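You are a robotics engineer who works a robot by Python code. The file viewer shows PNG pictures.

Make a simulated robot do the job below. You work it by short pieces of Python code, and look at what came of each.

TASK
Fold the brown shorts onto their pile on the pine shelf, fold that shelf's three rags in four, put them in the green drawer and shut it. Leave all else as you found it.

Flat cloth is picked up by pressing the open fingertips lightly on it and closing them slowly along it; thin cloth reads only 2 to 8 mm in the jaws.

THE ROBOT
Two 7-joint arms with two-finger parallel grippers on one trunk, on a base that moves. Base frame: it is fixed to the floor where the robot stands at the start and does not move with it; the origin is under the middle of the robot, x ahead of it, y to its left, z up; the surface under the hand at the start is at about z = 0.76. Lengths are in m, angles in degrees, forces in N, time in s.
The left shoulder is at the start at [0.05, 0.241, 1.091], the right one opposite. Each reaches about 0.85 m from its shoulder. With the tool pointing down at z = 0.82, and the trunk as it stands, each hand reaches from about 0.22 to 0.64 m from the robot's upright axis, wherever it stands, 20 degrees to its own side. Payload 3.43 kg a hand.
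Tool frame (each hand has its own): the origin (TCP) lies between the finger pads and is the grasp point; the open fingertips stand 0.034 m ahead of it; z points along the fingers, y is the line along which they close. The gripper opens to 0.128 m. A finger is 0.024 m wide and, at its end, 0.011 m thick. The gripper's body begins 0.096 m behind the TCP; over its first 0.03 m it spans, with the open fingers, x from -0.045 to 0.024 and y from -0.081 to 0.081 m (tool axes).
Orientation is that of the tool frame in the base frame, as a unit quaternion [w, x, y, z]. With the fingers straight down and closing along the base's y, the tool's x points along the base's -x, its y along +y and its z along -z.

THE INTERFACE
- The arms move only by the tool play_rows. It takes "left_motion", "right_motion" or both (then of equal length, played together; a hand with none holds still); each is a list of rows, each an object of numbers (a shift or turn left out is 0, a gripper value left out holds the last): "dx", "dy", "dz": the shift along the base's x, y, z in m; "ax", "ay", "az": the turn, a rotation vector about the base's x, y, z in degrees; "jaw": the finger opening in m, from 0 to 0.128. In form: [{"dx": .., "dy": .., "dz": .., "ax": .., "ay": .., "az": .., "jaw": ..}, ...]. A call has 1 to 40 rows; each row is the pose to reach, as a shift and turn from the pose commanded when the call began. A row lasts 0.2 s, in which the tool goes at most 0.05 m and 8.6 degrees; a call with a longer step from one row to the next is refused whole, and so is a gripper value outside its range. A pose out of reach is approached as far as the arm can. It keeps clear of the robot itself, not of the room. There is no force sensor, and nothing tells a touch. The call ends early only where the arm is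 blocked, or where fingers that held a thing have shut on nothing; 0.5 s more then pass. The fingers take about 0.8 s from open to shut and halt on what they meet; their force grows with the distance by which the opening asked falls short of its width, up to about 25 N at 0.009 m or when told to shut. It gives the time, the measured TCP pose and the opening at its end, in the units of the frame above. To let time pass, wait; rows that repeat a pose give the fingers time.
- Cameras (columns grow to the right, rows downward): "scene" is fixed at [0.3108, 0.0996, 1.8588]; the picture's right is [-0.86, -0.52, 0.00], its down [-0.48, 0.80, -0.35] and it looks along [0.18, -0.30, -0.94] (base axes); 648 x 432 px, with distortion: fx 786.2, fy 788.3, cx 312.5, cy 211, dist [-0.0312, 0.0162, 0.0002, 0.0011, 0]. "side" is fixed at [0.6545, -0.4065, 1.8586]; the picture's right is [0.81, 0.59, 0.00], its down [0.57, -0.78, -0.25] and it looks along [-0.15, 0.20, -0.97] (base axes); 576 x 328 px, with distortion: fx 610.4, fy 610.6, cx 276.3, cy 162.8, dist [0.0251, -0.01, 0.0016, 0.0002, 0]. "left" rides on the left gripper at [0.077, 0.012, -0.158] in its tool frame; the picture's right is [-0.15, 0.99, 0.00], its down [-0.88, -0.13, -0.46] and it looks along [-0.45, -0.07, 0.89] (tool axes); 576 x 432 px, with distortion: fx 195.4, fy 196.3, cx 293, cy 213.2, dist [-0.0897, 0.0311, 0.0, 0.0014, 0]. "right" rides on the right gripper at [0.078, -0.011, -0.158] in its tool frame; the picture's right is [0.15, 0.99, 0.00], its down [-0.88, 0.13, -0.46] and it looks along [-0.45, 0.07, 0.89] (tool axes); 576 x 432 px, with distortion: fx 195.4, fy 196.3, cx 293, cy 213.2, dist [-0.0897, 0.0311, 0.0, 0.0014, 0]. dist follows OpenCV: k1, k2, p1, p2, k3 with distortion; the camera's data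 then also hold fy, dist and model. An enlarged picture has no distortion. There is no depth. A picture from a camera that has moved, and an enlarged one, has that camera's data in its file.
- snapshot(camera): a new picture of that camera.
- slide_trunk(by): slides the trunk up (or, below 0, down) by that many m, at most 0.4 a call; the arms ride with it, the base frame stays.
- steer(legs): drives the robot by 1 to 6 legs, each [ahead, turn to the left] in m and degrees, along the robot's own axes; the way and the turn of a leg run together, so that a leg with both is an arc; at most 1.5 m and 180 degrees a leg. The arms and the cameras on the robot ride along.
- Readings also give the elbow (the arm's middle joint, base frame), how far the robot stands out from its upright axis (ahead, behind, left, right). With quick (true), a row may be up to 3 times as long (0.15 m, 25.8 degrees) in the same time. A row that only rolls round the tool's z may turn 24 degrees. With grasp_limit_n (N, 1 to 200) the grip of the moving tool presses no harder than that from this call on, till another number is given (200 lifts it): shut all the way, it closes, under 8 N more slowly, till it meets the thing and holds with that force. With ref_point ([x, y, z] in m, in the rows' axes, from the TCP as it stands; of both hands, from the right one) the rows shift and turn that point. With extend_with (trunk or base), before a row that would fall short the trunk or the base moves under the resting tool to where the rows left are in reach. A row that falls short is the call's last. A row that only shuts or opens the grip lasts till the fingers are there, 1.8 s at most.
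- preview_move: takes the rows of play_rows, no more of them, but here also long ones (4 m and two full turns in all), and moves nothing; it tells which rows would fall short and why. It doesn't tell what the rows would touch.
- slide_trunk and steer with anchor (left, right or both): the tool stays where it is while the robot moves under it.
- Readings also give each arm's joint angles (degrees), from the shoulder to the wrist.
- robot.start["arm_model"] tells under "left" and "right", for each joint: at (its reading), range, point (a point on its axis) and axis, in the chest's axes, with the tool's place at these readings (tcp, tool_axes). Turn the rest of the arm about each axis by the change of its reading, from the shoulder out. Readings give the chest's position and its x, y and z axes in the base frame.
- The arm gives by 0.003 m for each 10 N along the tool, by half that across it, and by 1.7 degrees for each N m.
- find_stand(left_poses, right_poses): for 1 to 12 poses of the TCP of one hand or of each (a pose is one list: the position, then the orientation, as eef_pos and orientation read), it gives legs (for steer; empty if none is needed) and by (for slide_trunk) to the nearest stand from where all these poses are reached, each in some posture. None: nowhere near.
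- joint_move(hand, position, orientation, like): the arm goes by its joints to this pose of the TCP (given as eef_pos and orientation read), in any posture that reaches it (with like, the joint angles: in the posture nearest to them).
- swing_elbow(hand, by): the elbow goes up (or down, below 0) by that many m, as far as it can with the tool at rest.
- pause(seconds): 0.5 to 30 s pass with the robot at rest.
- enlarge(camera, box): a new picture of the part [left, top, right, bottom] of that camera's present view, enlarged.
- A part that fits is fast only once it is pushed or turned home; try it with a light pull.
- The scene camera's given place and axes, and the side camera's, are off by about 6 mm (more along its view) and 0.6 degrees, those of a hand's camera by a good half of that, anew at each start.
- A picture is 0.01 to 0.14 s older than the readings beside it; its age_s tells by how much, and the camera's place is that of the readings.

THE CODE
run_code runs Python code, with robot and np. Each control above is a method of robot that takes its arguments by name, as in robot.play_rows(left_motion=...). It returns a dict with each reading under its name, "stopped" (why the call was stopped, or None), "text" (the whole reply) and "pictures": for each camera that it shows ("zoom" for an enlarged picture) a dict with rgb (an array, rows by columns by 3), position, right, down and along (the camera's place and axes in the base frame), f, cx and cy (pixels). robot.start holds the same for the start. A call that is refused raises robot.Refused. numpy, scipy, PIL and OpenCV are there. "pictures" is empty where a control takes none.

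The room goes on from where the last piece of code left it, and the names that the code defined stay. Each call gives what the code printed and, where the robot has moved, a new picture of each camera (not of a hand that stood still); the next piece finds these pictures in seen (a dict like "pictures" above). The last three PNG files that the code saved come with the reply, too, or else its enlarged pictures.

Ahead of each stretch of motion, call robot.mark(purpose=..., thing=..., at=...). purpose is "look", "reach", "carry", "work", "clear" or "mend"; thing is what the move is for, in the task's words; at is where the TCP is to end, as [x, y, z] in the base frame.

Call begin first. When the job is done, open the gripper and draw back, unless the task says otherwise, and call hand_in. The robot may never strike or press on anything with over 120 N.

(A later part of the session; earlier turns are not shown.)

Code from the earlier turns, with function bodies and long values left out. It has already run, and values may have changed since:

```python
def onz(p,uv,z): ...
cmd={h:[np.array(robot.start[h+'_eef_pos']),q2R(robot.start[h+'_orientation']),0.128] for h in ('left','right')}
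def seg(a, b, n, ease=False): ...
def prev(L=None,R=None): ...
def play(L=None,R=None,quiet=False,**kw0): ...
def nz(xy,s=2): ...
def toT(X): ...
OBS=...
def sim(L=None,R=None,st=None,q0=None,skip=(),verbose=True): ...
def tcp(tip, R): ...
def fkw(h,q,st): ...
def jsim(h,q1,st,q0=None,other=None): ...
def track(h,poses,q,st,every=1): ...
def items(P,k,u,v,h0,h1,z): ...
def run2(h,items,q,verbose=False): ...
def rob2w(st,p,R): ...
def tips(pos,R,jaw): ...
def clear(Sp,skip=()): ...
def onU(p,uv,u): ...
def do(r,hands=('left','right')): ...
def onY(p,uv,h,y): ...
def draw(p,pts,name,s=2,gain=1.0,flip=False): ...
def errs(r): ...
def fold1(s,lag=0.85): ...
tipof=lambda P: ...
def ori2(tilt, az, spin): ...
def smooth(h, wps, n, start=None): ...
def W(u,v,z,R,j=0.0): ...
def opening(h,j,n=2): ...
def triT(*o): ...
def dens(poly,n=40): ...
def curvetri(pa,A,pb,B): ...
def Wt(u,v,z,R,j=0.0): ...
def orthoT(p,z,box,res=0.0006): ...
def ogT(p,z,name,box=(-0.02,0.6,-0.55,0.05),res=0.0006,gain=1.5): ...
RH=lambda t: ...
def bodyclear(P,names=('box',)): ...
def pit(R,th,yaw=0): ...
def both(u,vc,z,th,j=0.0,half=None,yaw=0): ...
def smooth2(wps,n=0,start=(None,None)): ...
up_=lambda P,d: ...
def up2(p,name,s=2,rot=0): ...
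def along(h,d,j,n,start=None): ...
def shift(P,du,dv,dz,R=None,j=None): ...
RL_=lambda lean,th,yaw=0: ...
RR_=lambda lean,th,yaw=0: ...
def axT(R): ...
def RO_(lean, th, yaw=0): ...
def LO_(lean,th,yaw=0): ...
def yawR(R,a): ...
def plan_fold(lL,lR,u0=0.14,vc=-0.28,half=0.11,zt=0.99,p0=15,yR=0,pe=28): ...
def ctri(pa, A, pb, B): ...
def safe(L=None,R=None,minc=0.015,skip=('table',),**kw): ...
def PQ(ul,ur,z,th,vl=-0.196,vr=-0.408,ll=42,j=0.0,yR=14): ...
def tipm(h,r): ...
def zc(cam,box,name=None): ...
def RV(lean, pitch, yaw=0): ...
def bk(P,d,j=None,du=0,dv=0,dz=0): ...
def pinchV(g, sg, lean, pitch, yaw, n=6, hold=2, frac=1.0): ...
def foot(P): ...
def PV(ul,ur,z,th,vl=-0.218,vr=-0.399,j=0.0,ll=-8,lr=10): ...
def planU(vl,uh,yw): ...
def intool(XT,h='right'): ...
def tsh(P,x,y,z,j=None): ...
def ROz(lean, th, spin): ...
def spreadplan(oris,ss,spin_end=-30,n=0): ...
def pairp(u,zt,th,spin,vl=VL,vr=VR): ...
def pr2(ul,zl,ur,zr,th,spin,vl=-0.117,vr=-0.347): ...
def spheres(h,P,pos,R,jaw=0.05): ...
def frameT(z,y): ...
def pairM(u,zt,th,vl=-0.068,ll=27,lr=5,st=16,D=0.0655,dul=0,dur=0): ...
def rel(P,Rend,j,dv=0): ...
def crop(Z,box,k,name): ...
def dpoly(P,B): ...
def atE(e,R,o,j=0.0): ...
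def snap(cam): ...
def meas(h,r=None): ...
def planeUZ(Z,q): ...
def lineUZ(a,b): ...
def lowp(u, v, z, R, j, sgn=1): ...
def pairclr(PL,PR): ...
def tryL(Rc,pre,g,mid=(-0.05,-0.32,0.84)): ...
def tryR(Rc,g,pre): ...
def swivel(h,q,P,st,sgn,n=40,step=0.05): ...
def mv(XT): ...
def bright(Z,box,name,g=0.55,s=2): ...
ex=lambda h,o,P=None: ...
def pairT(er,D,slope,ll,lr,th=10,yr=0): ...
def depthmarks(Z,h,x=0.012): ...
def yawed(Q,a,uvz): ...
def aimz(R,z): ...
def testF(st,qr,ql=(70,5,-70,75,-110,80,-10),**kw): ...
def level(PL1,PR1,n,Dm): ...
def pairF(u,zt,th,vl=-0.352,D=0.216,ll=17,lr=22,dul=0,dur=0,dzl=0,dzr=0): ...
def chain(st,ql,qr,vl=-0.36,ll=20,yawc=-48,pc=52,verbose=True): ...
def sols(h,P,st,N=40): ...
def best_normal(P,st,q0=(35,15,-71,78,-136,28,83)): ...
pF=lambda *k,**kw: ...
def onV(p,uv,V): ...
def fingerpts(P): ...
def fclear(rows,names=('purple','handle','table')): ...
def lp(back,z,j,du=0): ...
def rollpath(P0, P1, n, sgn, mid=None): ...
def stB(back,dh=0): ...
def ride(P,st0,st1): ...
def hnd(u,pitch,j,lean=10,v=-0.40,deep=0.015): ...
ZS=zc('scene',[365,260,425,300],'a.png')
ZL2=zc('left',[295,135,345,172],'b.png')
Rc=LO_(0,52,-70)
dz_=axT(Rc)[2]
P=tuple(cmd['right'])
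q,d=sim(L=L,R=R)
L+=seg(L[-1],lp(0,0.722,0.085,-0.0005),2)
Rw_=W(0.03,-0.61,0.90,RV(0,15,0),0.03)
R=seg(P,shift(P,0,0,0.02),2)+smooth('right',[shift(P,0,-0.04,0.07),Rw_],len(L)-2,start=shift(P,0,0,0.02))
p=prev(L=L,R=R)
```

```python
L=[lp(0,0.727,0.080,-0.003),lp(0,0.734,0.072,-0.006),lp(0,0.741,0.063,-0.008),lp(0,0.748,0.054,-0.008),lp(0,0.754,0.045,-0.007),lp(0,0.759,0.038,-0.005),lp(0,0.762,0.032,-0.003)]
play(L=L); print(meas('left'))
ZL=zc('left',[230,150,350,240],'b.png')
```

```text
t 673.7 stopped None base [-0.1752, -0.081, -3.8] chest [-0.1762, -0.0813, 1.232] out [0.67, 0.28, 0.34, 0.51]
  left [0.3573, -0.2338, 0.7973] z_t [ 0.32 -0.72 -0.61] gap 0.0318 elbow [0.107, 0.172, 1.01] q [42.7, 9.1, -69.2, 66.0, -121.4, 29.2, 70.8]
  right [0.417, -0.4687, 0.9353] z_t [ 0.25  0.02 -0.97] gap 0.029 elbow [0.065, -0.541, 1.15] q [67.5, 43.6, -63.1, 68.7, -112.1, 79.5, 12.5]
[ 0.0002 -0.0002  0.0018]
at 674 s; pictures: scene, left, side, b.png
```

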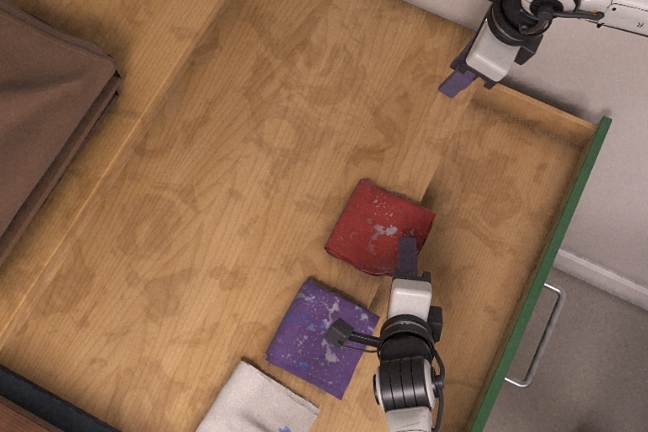

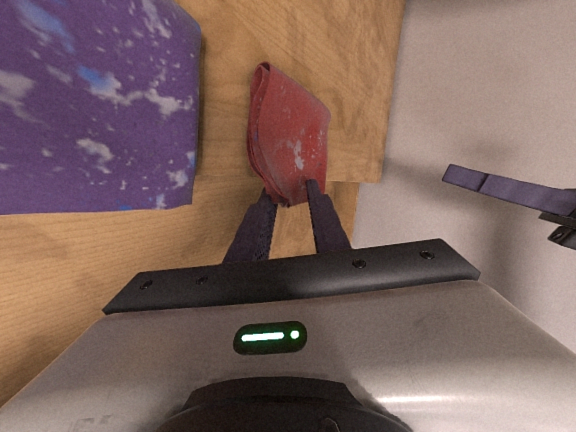

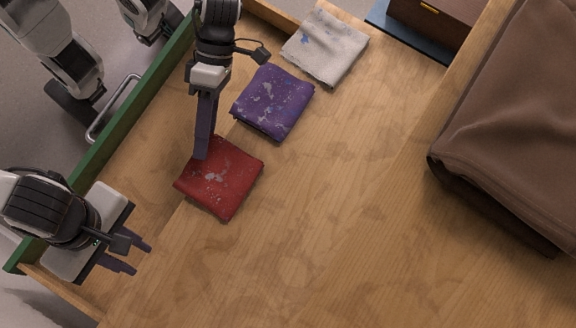

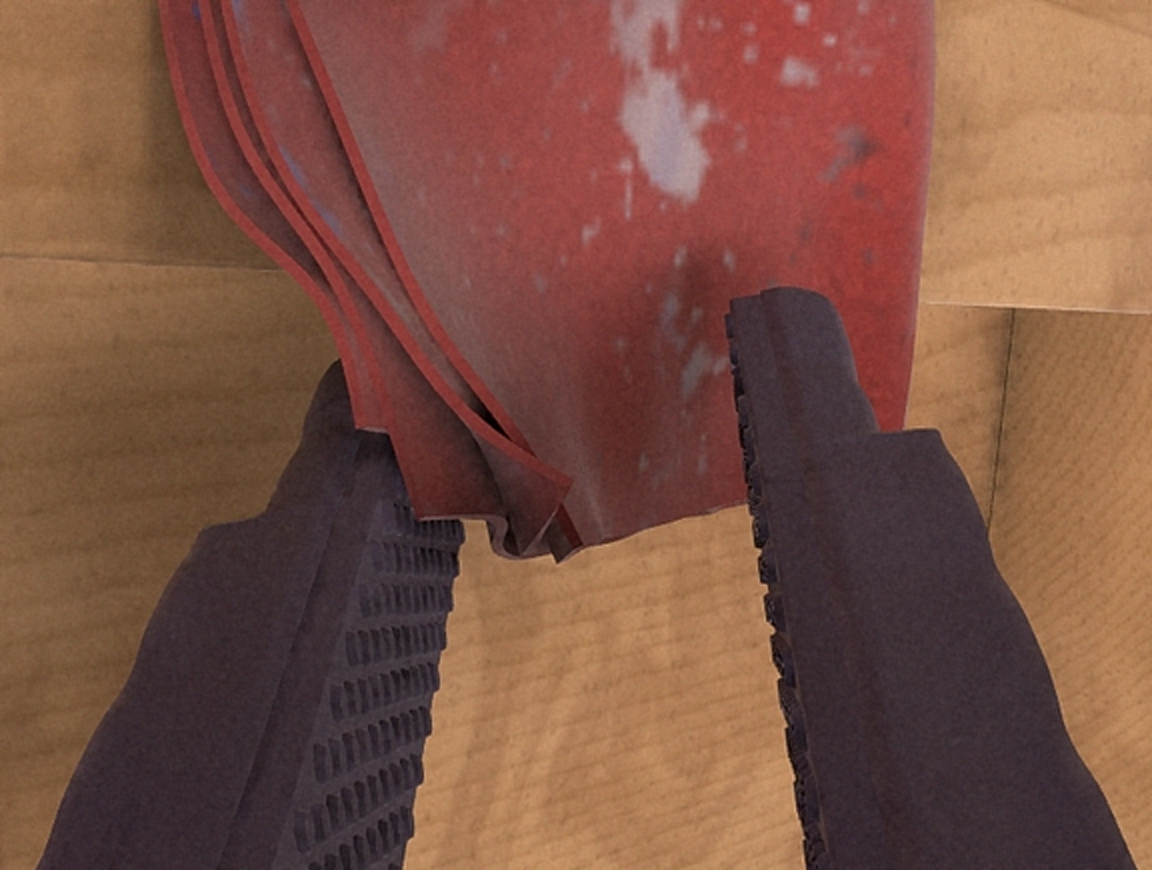

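```python
L=[lp(-0.001,0.7625,0.026,0.0),lp(-0.002,0.763,0.019,0.0015),lp(-0.002,0.7635,0.012,0.0015),lp(-0.002,0.764,0.006,0.001),lp(-0.002,0.7645,0.0,0.001),lp(-0.002,0.765,0.0,0.0005),lp(-0.002,0.765,0.0,0.0005)]
play(L=L); print(meas('left'))
ZL=zc('left',[230,150,350,240],'b.png')
```

```text
t 675.2 stopped None base [-0.1752, -0.081, -3.8] chest [-0.1763, -0.0813, 1.232] out [0.67, 0.28, 0.35, 0.51]
  left [0.3583, -0.2268, 0.7884] z_t [ 0.33 -0.72 -0.61] gap 0.0046 elbow [0.105, 0.174, 1.008] q [42.1, 9.7, -69.4, 64.9, -118.9, 27.7, 67.7]
  right [0.4169, -0.4688, 0.9353] z_t [ 0.25  0.02 -0.97] gap 0.029 elbow [0.065, -0.541, 1.15] q [67.4, 43.6, -63.1, 68.7, -112.1, 79.5, 12.5]
[ 0.001  -0.0006  0.0025]
at 675 s; pictures: scene, left, side, b.png
```

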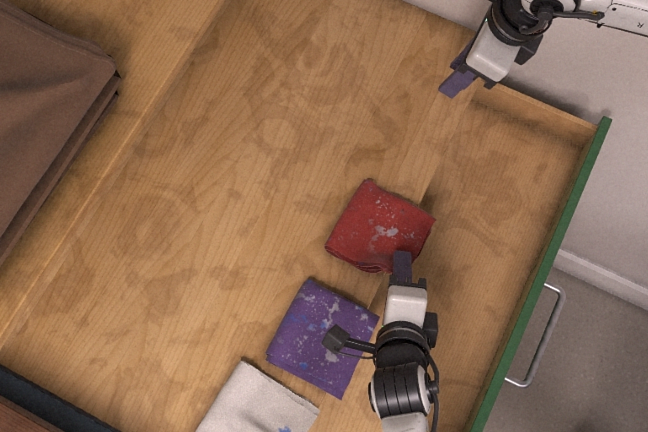

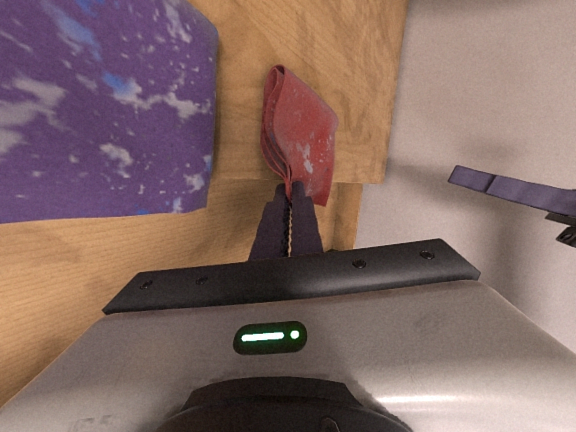

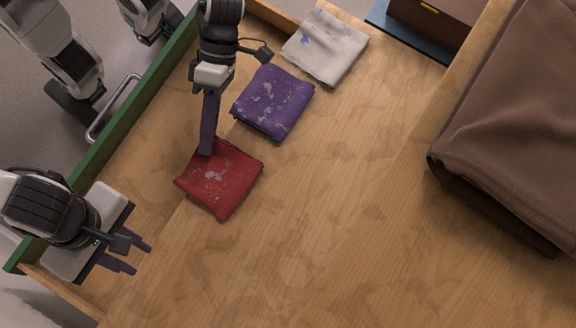

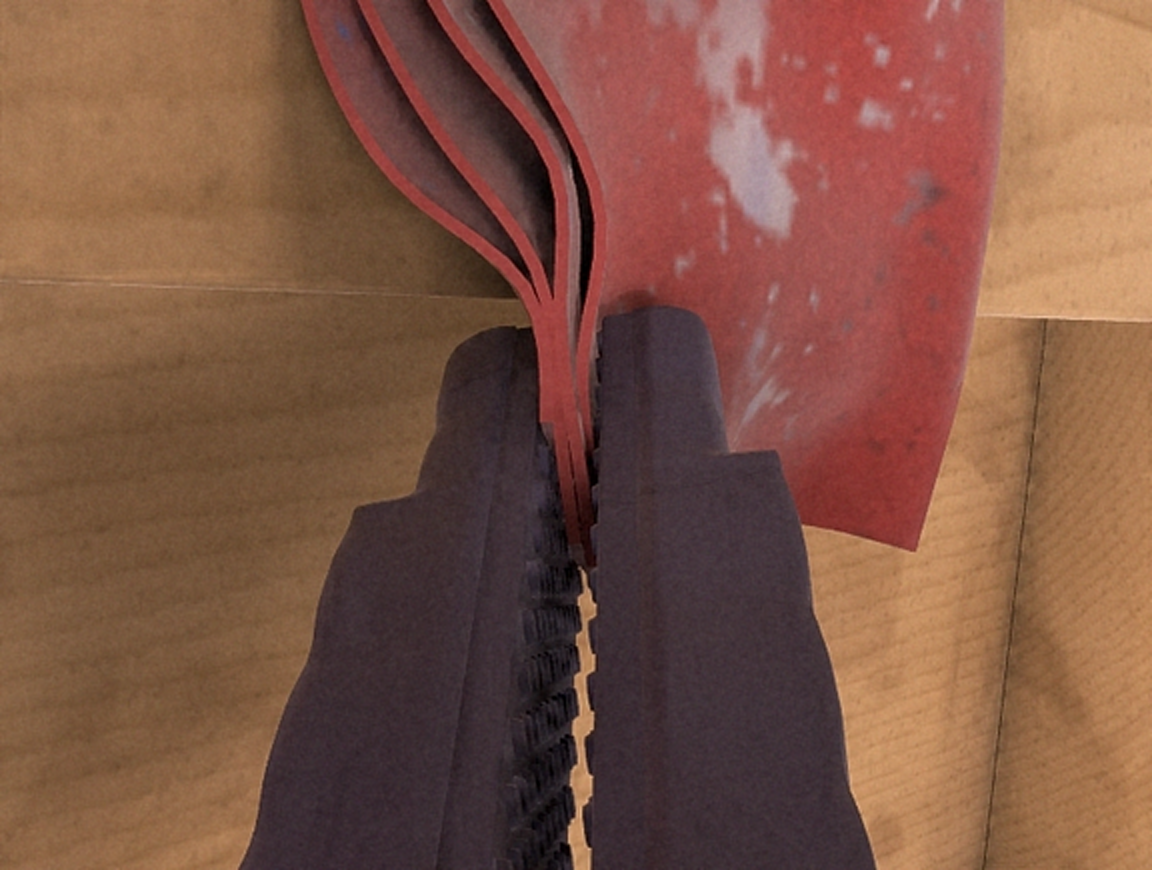

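```python
def laypath(v0,v1,yaw=-72,pf=34,uf=-0.132,zf=0.679):
    a=[W(-0.025,v0-0.008,0.80,LO_(0,50,-70)),W(-0.065,v0+(v1-v0)*0.6,0.825,LO_(0,45,(yaw-70)/2)),W(-0.10,v1,0.805,LO_(0,40,yaw))]
    b=[W(-0.075,v1-0.005,0.772,LO_(0,38,yaw)),W(-0.092,v1-0.003,0.742,LO_(0,36,yaw)),W(uf+0.014,v1,0.705,LO_(0,35,yaw)),W(uf,v1+0.003,zf,LO_(0,pf,yaw))]
    return a,b
for yaw,v1 in ((-70,-0.46),(-78,-0.46),(-85,-0.46)):
    a,b=laypath(-0.389,v1,yaw)
    La=smooth('left',a,10); Lb=smooth('left',b,10,start=a[-1])
    print(yaw); q,d=sim(L=La+Lb)
```

```text
-70
{'l.purple': (0.033, 0), 'l.dfront': (0.013, 19), 'l.dfloor': (0.012, 19), 'l.self': (0.039, 19)} n 20
  q {'left': array([  38.,  -10.,  -77.,   53., -146.,   41.,   93.]), 'right': array([  67.,   44.,  -63.,   69., -112.,   80.,   12.])}
-78
{'l.purple': (0.033, 0), 'l.dfront': (0.023, 19), 'l.dfloor': (0.012, 19)} n 20
  q {'left': array([  41.,  -10.,  -79.,   49., -133.,   39.,   78.]), 'right': array([  67.,   44.,  -63.,   69., -112.,   80.,   12.])}
-85
{'l.purple': (0.033, 0), 'l.dfront': (0.035, 19), 'l.dfloor': (0.012, 19)} n 20
  q {'left': array([  43.,  -11.,  -79.,   45., -122.,   39.,   64.]), 'right': array([  67.,   44.,  -63.,   69., -112.,   80.,   12.])}
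at 675 s; pictures: none, as the robot has not moved
```

```python
a,b=laypath(-0.389,-0.46,-77)
La=smooth('left',a,10)
p=prev(L=La); assert 'every row is in reach' in p['text']
robot.mark(purpose='carry',thing='red rag',at=b[-1][0].tolist())
play(L=La); print(meas('left'))
ZL=zc('left',[190,80,410,245],'a.png'); ZR=zc('right',[120,150,300,285],'b.png'); ZD=zc('side',[70,120,250,240],'c.png')
```

```text
every row is in reach
t 677.6 stopped None base [-0.1752, -0.081, -3.8] chest [-0.1762, -0.0814, 1.232] out [0.67, 0.28, 0.3, 0.51]
  left [0.2786, -0.3079, 0.8326] z_t [ 0.19 -0.61 -0.76] gap 0.0046 elbow [0.1171, 0.114, 1.023] q [46.5, -1.2, -72.1, 72.3, -134.6, 50.8, 86.4]
  right [0.417, -0.4687, 0.9353] z_t [ 0.25  0.02 -0.97] gap 0.029 elbow [0.065, -0.541, 1.15] q [67.5, 43.6, -63.1, 68.7, -112.2, 79.5, 12.5]
[ 0.0003 -0.0006  0.0016]
at 679 s; pictures: scene, left, side, a.png, b.png, c.png
```

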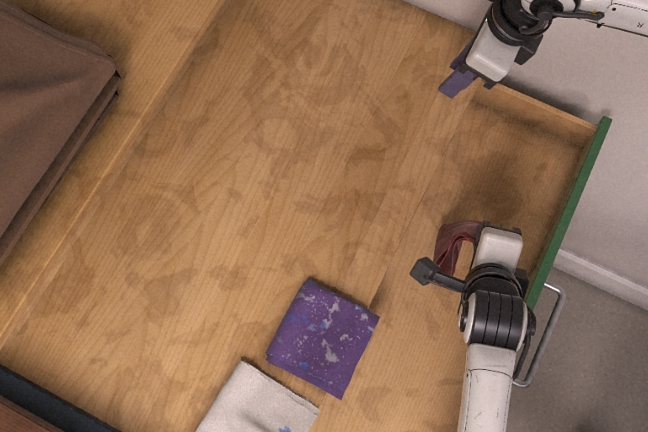

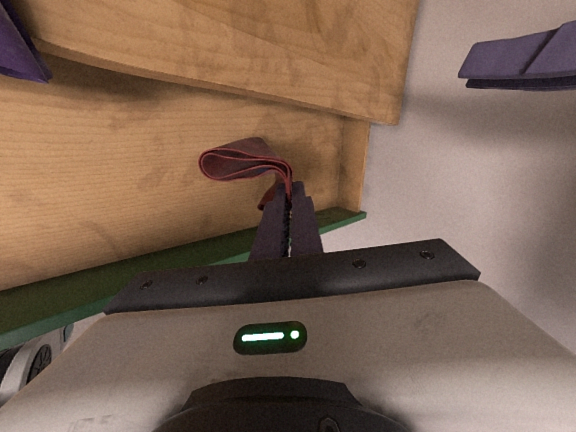

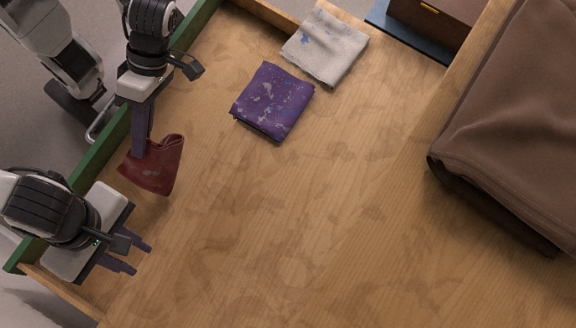

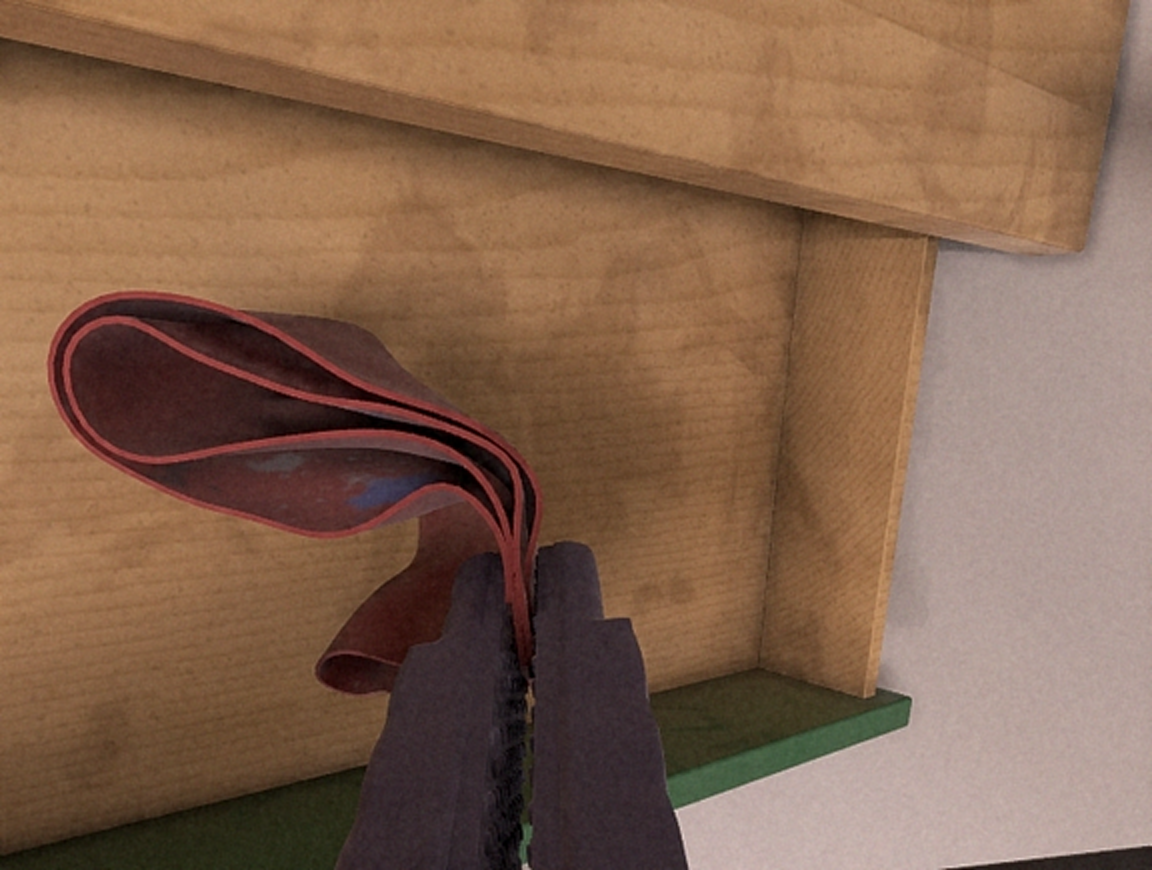

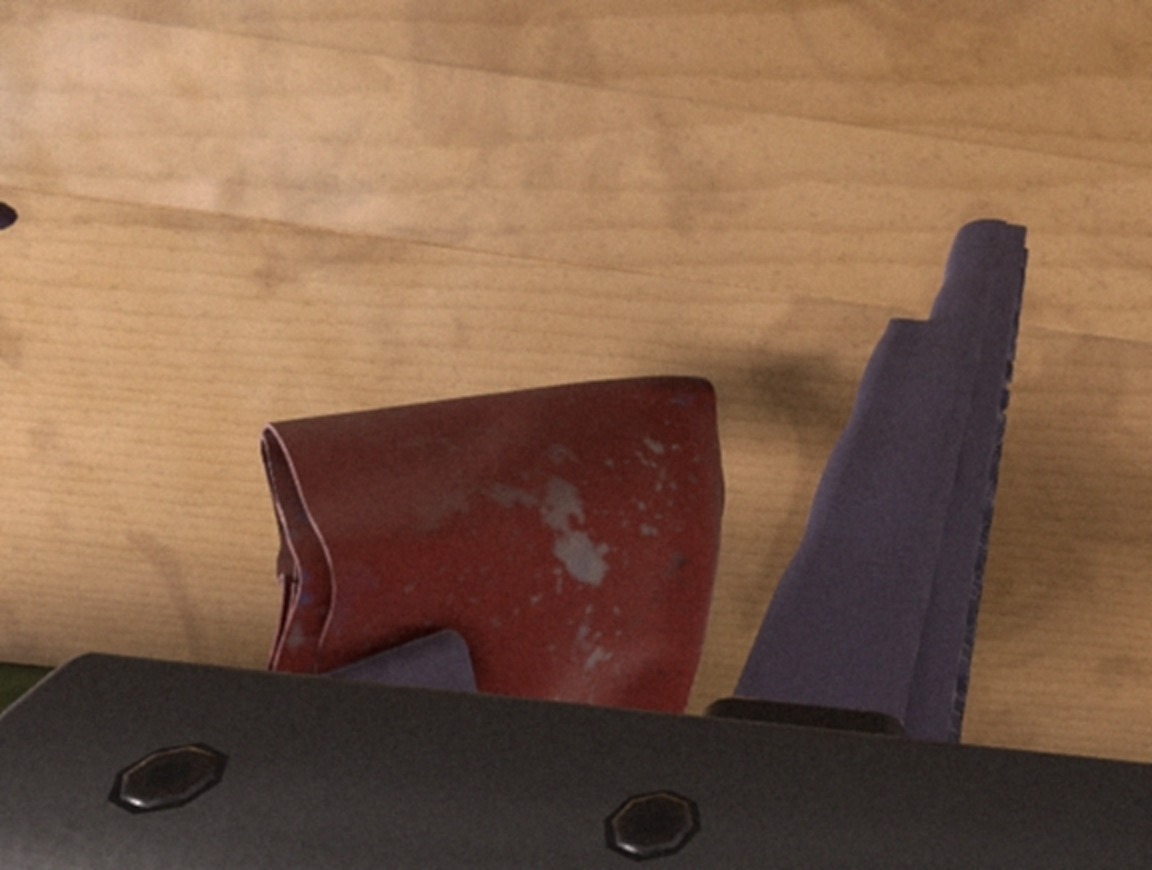

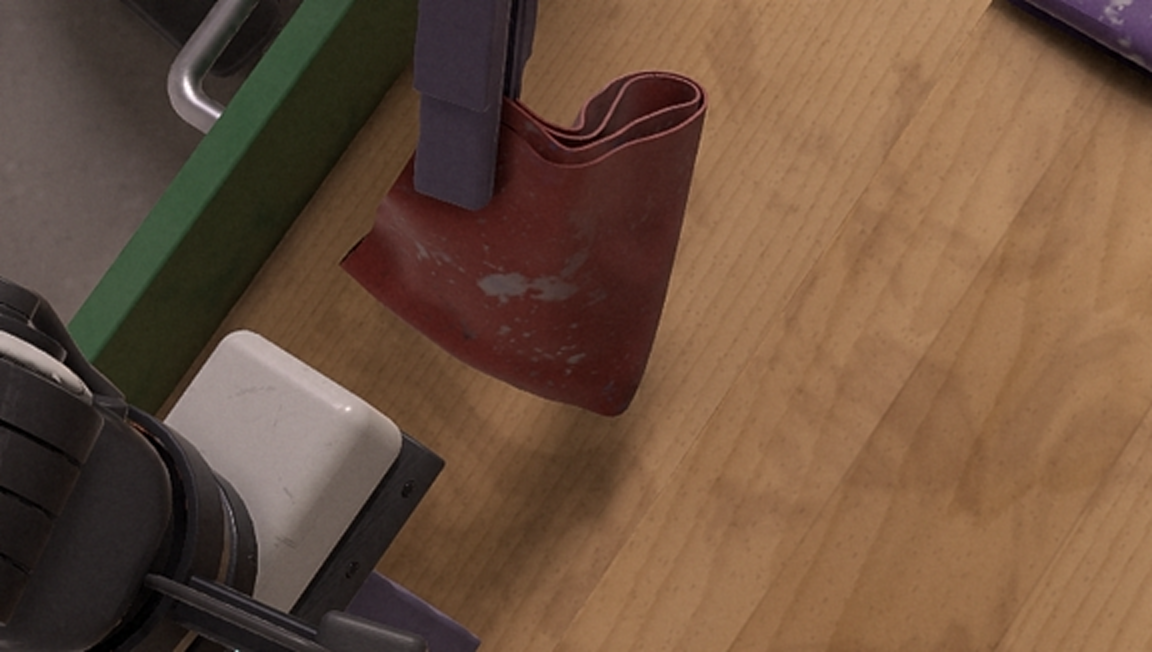

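```python
print('far right',triT((ZR,nz((712,385))),(ZD,nz((615,412))),(ZL,nz((358,327)))))
print('far left',triT((ZR,nz((270,428))),(ZD,nz((703,95))),(ZL,nz((55,345)))))
print('front right',triT((ZD,nz((340,264))),(ZL,nz((385,690)))))
ZD3=zc('side',[0,220,190,328],'b.png')
print('floor corner',triT((ZD3,nz((206,271))),(ZL,nz((760,669)))),'side top',triT((ZD3,nz((128,257))),(ZL,nz((864,697)))))
print(toT(tipof(cmd['left'])))
```

```text
far right (array([-0.042 , -0.4858,  0.6925]), array([0.0005, 0.0049, 0.0047]))
far left (array([-0.0541, -0.3829,  0.7713]), array([0.0019, 0.0091, 0.0078]))
front right (array([-0.1611, -0.4959,  0.6825]), array([0.0046, 0.0046]))
floor corner (array([-0.1961, -0.7368,  0.661 ]), array([0.0014, 0.0014])) side top (array([-0.1949, -0.7375,  0.7234]), array([0.0014, 0.0014]))
[-0.1   -0.46   0.805]
at 680 s; pictures: b.png
```

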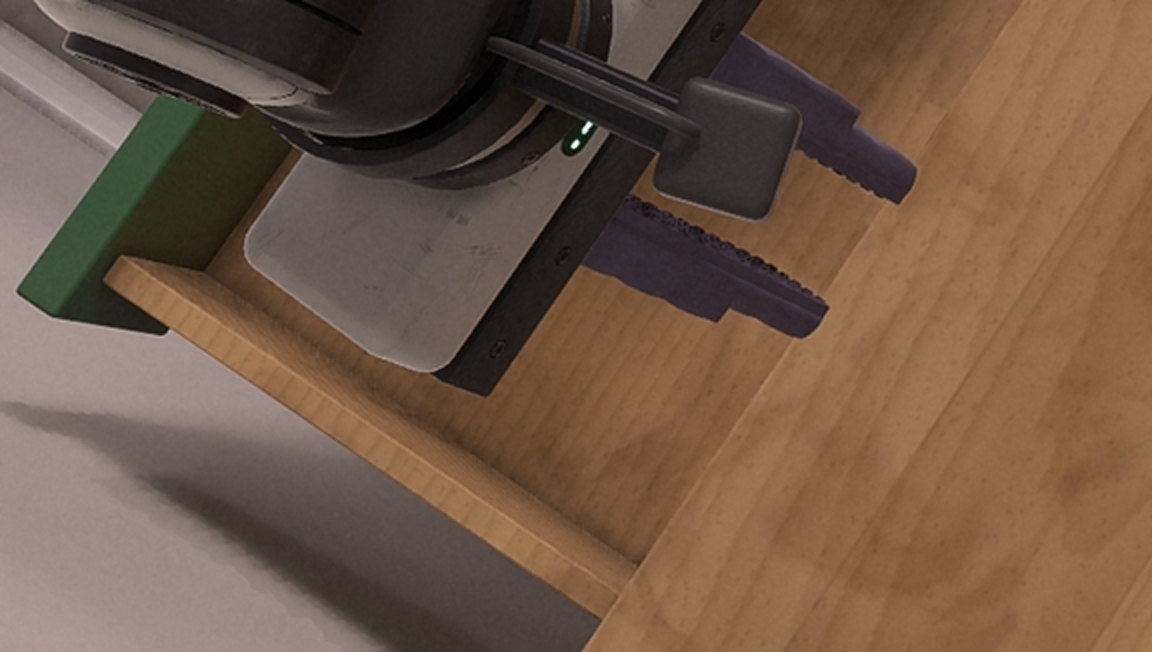

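```python
yw=-79
b=[W(-0.085,-0.49,0.795,LO_(0,42,yw)),W(-0.068,-0.505,0.768,LO_(0,42,yw)),W(-0.074,-0.482,0.737,LO_(0,40,yw)),W(-0.094,-0.462,0.713,LO_(0,38,yw)),W(-0.116,-0.449,0.696,LO_(0,37,yw)),W(-0.137,-0.442,0.681,LO_(0,36,yw))]
Lb=smooth('left',b[:4],11); Lc=smooth('left',b[4:],5,start=b[3])
safe(L=Lb+Lc,minc=0.012)
p=prev(L=Lb+Lc); assert 'every row is in reach' in p['text']
play(L=Lb); print(meas('left'))
ZL=zc('left',[190,60,410,225],'a.png'); ZR=zc('right',[120,150,300,285],'b.png'); ZD=zc('side',[70,120,250,240],'c.png')
```

```text
{'l.lim': (8.141, 5), 'l.dfront': (0.019, 15), 'l.dfloor': (0.013, 15)} n 16
  q {'left': array([  38.,   -5.,  -77.,   56., -135.,   39.,   78.]), 'right': array([  68.,   44.,  -63.,   69., -112.,   80.,   12.])}
every row is in reach
t 683.1 stopped None base [-0.1752, -0.081, -3.8] chest [-0.1762, -0.0812, 1.2323] out [0.67, 0.28, 0.3, 0.51]
  left [0.2858, -0.3098, 0.7414] z_t [ 0.16 -0.59 -0.79] gap 0.0046 elbow [0.118, 0.08, 1.035] q [49.6, -7.5, -86.8, 49.4, -117.8, 33.9, 75.4]
  right [0.4169, -0.4687, 0.9353] z_t [ 0.25  0.02 -0.97] gap 0.029 elbow [0.065, -0.541, 1.15] q [67.4, 43.6, -63.1, 68.7, -112.1, 79.5, 12.5]
[ 0.0004 -0.0002  0.0016]
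at 683 s; pictures: scene, left, side, a.png, b.png, c.png
```

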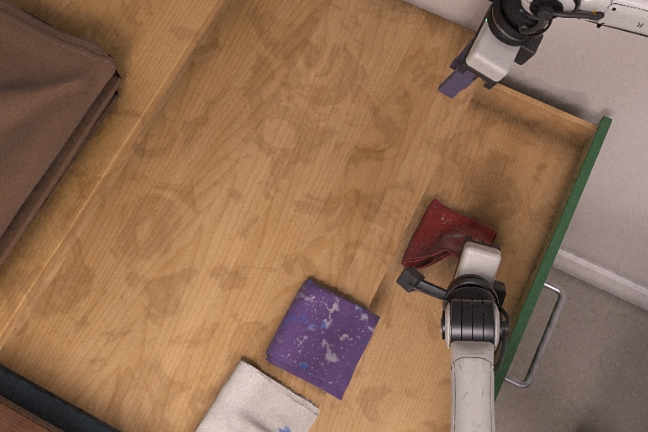

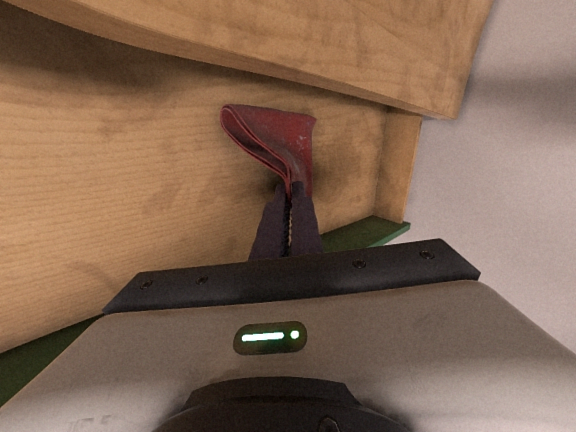

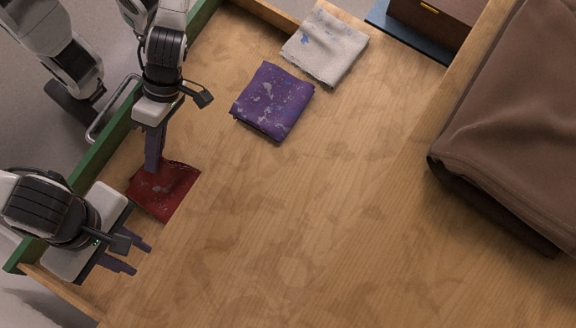

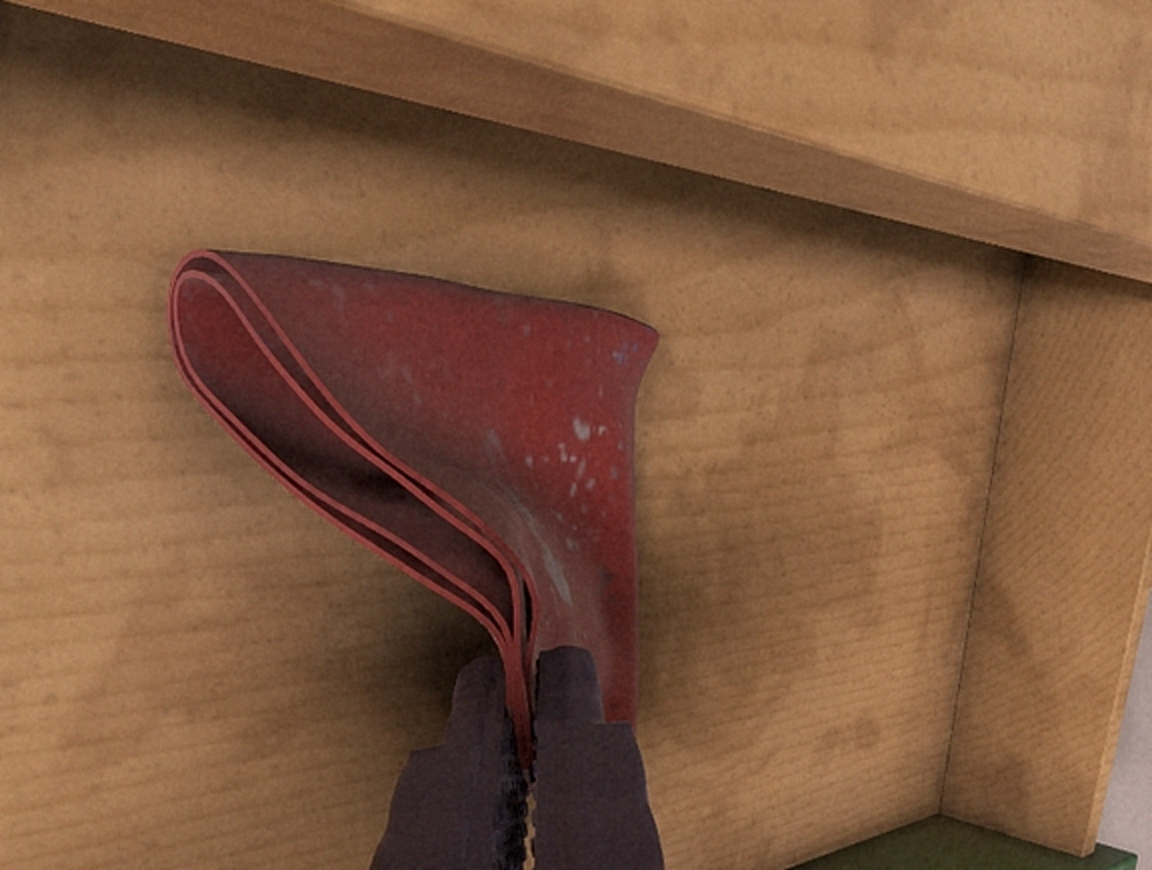

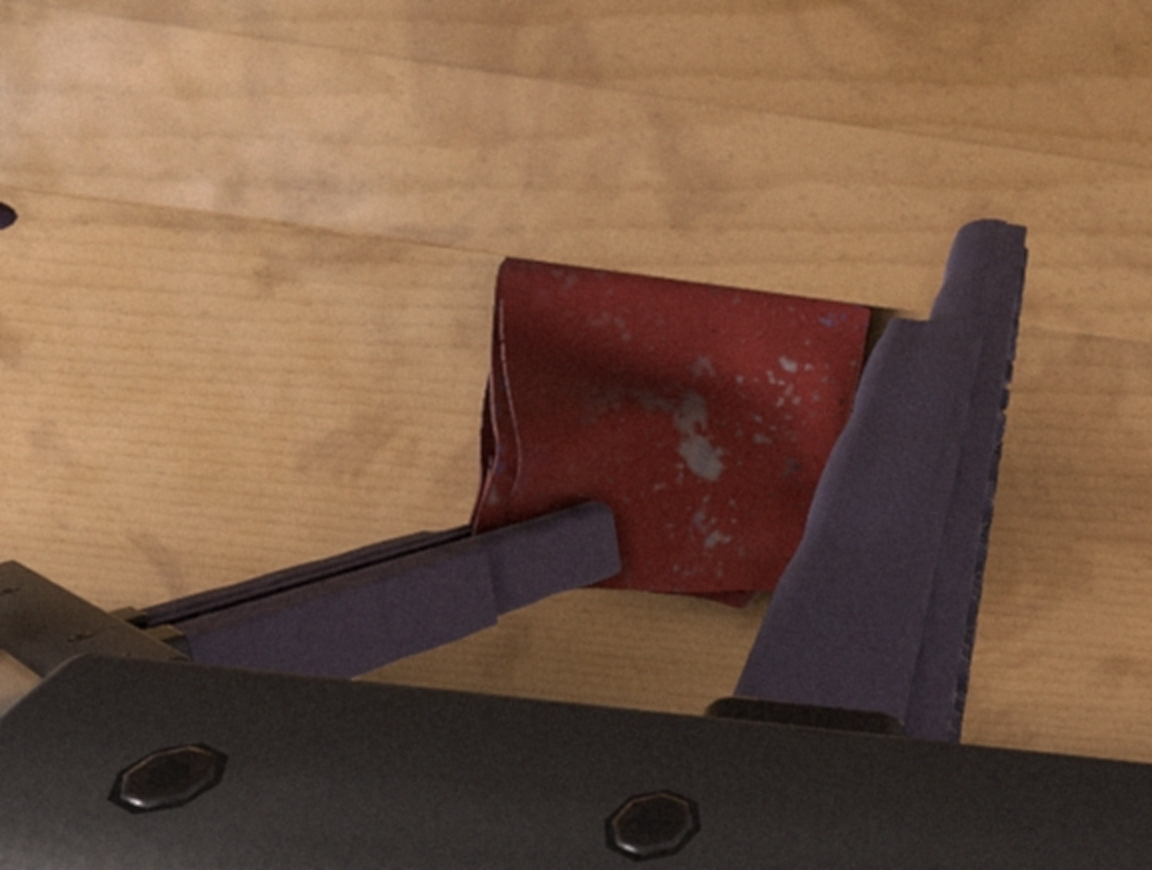

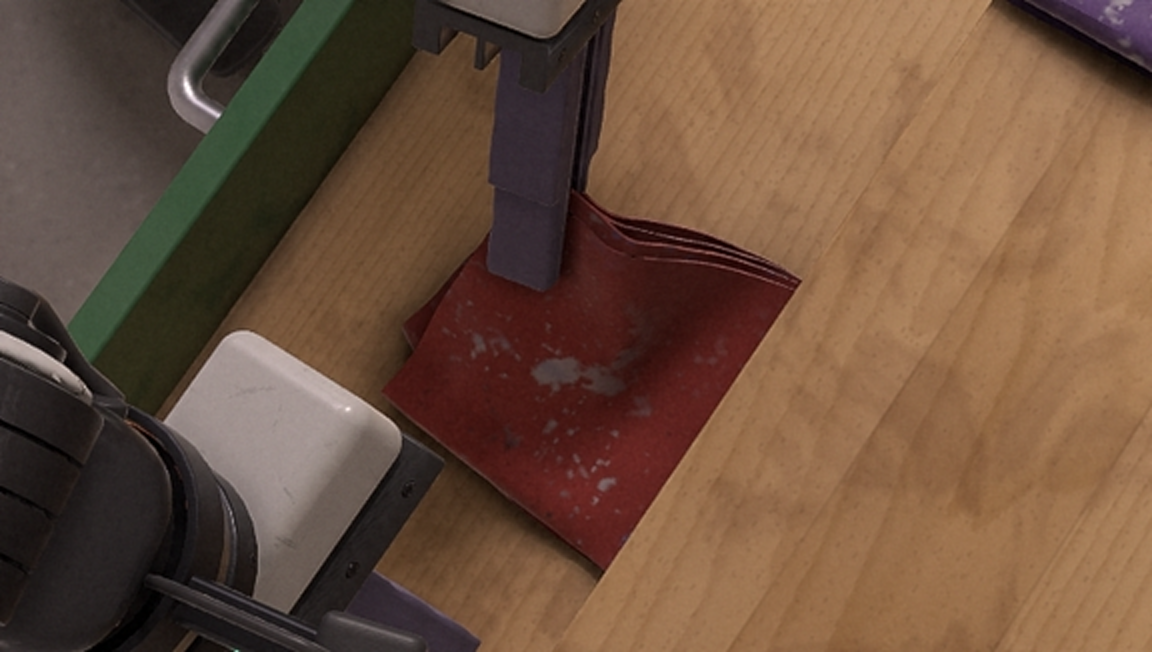

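```python
def layend(F):
    return [shift(F,0,0.001,0,j=0.012),shift(F,-0.001,0.006,0,j=0.016),shift(F,-0.003,0.022,0.002,j=0.016),shift(F,-0.005,0.042,0.007,j=0.016),shift(F,-0.004,0.062,0.022,j=0.018),shift(F,0.006,0.082,0.056,j=0.028)]
F=W(-0.124,-0.452,0.677,LO_(0,41,yw))
Lc=smooth('left',[W(-0.112,-0.456,0.694,LO_(0,39,yw)),F],5)
Le=layend(F)
print(fclear(Lc+Le,('dfloor','dfront')))
safe(L=Lc+Le,minc=0.005)
p=prev(L=Lc+Le); assert 'every row is in reach' in p['text']
play(L=Lc); print(meas('left'))
robot.mark(purpose='clear',thing='red rag',at=Le[-1][0].tolist())
play(L=Le)
ZL=zc('left',[210,90,410,240],'a.png'); ZS=zc('scene',[390,180,540,300],'b.png')
```

```text
{'dfloor': (0.0025, 6), 'dfront': (0.0402, 8)}
{'l.purple': (0.035, 5), 'l.dfront': (0.016, 7), 'l.dfloor': (0.003, 6)} n 11
  q {'left': array([  46.,   15.,  -86.,   80., -129.,   35.,   87.]), 'right': array([  67.,   44.,  -63.,   69., -112.,   80.,   12.])}
Traceback (most recent call last):
  File "code418", line 7, in <module>
    safe(L=Lc+Le,minc=0.005)
    ~~~~^^^^^^^^^^^^^^^^^^^^
  File "code100", line 5, in safe
    assert not bad, bad
           ^^^^^^^
AssertionError: {'l.dfloor': (0.003, 6)}
at 683 s; pictures: none, as the robot has not moved
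```

```python
def layend(F):
    return [shift(F,0,0.0,0.002,j=0.012),shift(F,-0.001,0.004,0.0035,j=0.016),shift(F,-0.003,0.021,0.005,j=0.016),shift(F,-0.005,0.042,0.009,j=0.016),shift(F,-0.004,0.062,0.024,j=0.018),shift(F,0.006,0.082,0.058,j=0.028)]
Le=layend(F)
safe(L=Lc+Le,minc=0.005)
p=prev(L=Lc+Le); assert 'every row is in reach' in p['text']
play(L=Lc); print(meas('left'))
robot.mark(purpose='clear',thing='red rag',at=Le[-1][0].tolist())
play(L=Le)
ZL=zc('left',[210,90,410,240],'a.png'); ZS=zc('scene',[390,180,540,300],'b.png')
```

```text
{'l.purple': (0.036, 4), 'l.dfront': (0.018, 7), 'l.dfloor': (0.006, 5)} n 11
  q {'left': array([  46.,   15.,  -86.,   81., -129.,   35.,   87.]), 'right': array([  67.,   44.,  -63.,   69., -112.,   80.,   12.])}
every row is in reach
t 684.7 stopped None base [-0.1752, -0.081, -3.8] chest [-0.1762, -0.0812, 1.2323] out [0.67, 0.28, 0.3, 0.51]
  left [0.2545, -0.3012, 0.7049] z_t [ 0.18 -0.63 -0.75] gap 0.0046 elbow [0.099, 0.096, 1.01] q [43.6, -4.7, -88.3, 51.8, -123.2, 26.7, 77.7]
  right [0.417, -0.4687, 0.9353] z_t [ 0.25  0.02 -0.97] gap 0.029 elbow [0.065, -0.541, 1.15] q [67.4, 43.6, -63.1, 68.7, -112.1, 79.5, 12.5]
[ 0.0001 -0.0007  0.0022]
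t 686.4 stopped None base [-0.1752, -0.081, -3.8] chest [-0.1762, -0.0813, 1.2323] out [0.67, 0.28, 0.36, 0.51]
  left [0.2545, -0.219, 0.7627] z_t [ 0.17 -0.63 -0.75] gap 0.0283 elbow [0.119, 0.203, 1.027] q [47.4, 15.3, -87.5, 80.9, -129.0, 34.6, 88.4]
  right [0.4169, -0.4689, 0.9352] z_t [ 0.25  0.02 -0.97] gap 0.029 elbow [0.064, -0.541, 1.15] q [67.4, 43.6, -63.1, 68.7, -112.1, 79.5, 12.5]
at 686 s; pictures: scene, left, side, a.png, b.png
```

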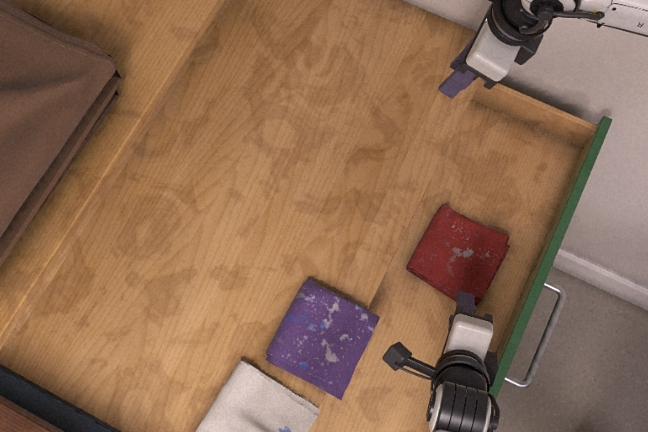

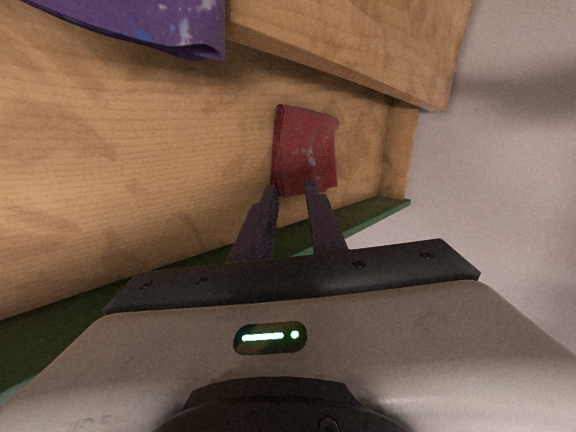

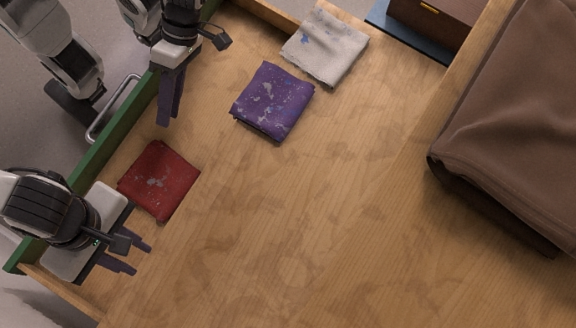

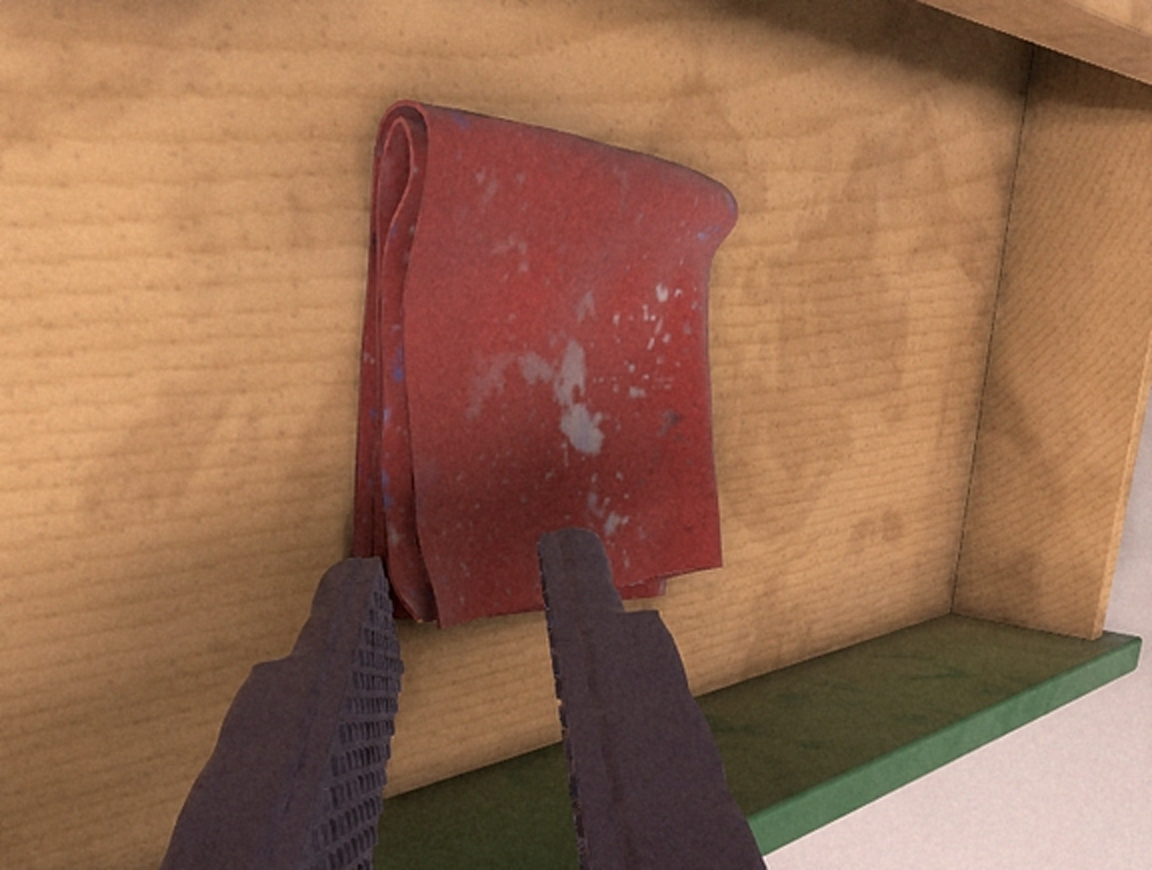

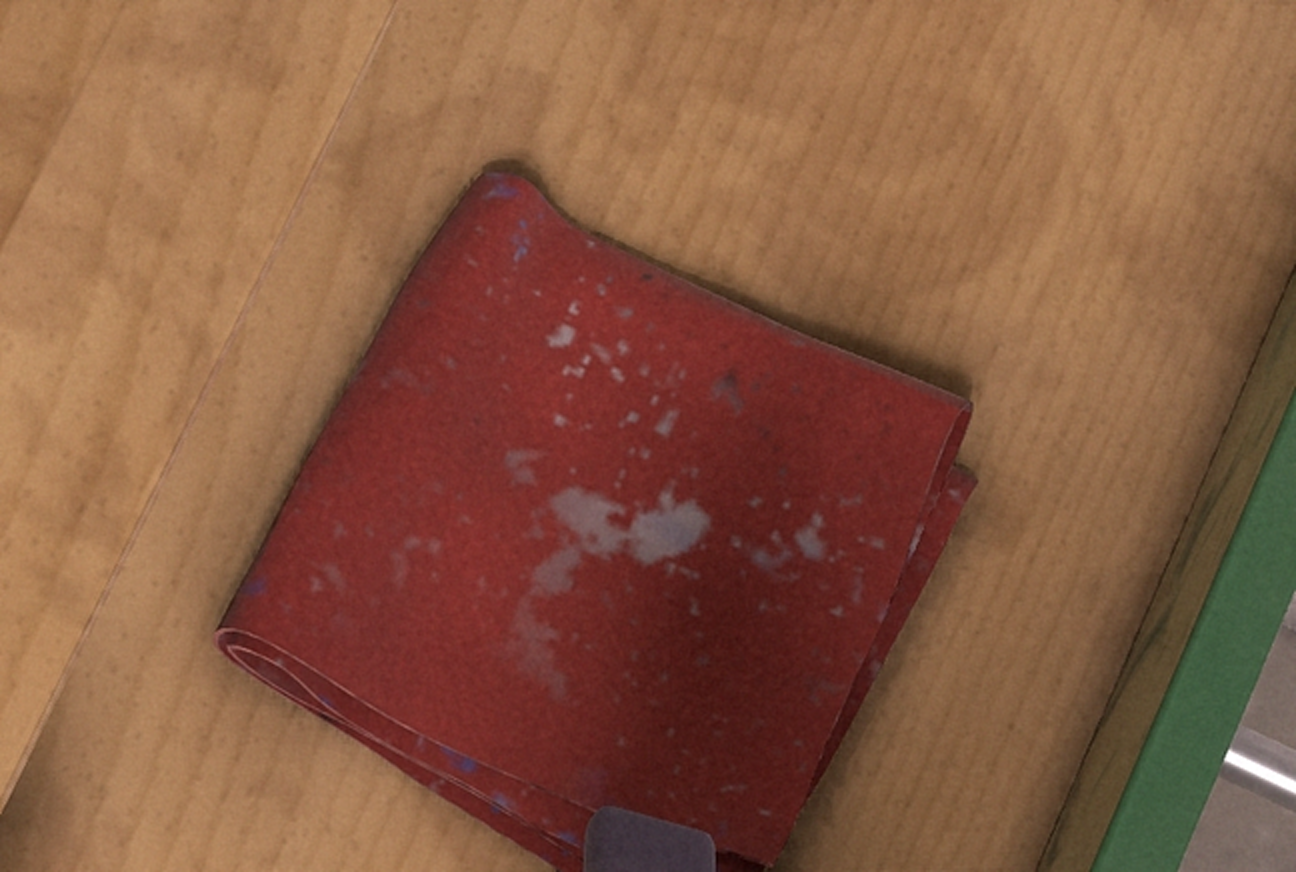

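```python
OBS['red']=([-0.145,-0.545,0.66],[0.0,-0.405,0.70]); OBS['purple']=([-0.022,-0.307,0.74],[0.1,-0.171,0.785])
vc=-0.213
L=smooth('left',[lp(0.0,0.722,0.08,-0.085),lp(0.025,0.702,0.105,-0.028),lp(0.012,0.701,0.11,-0.004)],11)
L+=seg(L[-1],lp(0,0.701,0.11,-0.0005),2)
print(len(L),fclear(L,('purple','white','table','dfloor','dleft')))
safe(L=L,minc=0.015,skip=('table','purple'))
p=prev(L=L); assert 'every row is in reach' in p['text']
robot.mark(purpose='reach',thing='purple rag',at=L[-1][0].tolist())
play(L=L); print(meas('left'))
ZL=zc('left',[210,130,370,250],'b.png')
```

```text
13 {'purple': (0.0005, 9), 'white': (0.023, 12), 'table': (0.0149, 12), 'dfloor': (0.0303, 10), 'dleft': (0.0462, 9)}
{'l.step': (-20.346, 9), 'l.table': (0.025, 12), 'l.white': (0.02, 12), 'l.purple': (0.0, 12), 'l.dleft': (0.04, 9), 'l.dfloor': (0.03, 12)} n 13
  q {'left': array([  75.,   23., -134.,   74., -104.,  -14.,  100.]), 'right': array([  67.,   44.,  -63.,   69., -112.,   80.,   12.])}
every row is in reach
t 689.5 stopped None base [-0.1752, -0.081, -3.8] chest [-0.1762, -0.0812, 1.2323] out [0.67, 0.28, 0.43, 0.51]
  left [0.3572, -0.0827, 0.7669] z_t [ 0.33 -0.72 -0.62] gap 0.1103 elbow [0.173, 0.248, 1.142] q [74.5, 23.9, -131.9, 74.8, -105.9, -11.9, 99.5]
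  right [0.417, -0.4686, 0.9353] z_t [ 0.25  0.02 -0.97] gap 0.029 elbow [0.065, -0.541, 1.15] q [67.4, 43.6, -63.2, 68.7, -112.2, 79.5, 12.5]
[ 0.0008 -0.0009  0.0016]
at 689 s; pictures: scene, left, side, b.png
```

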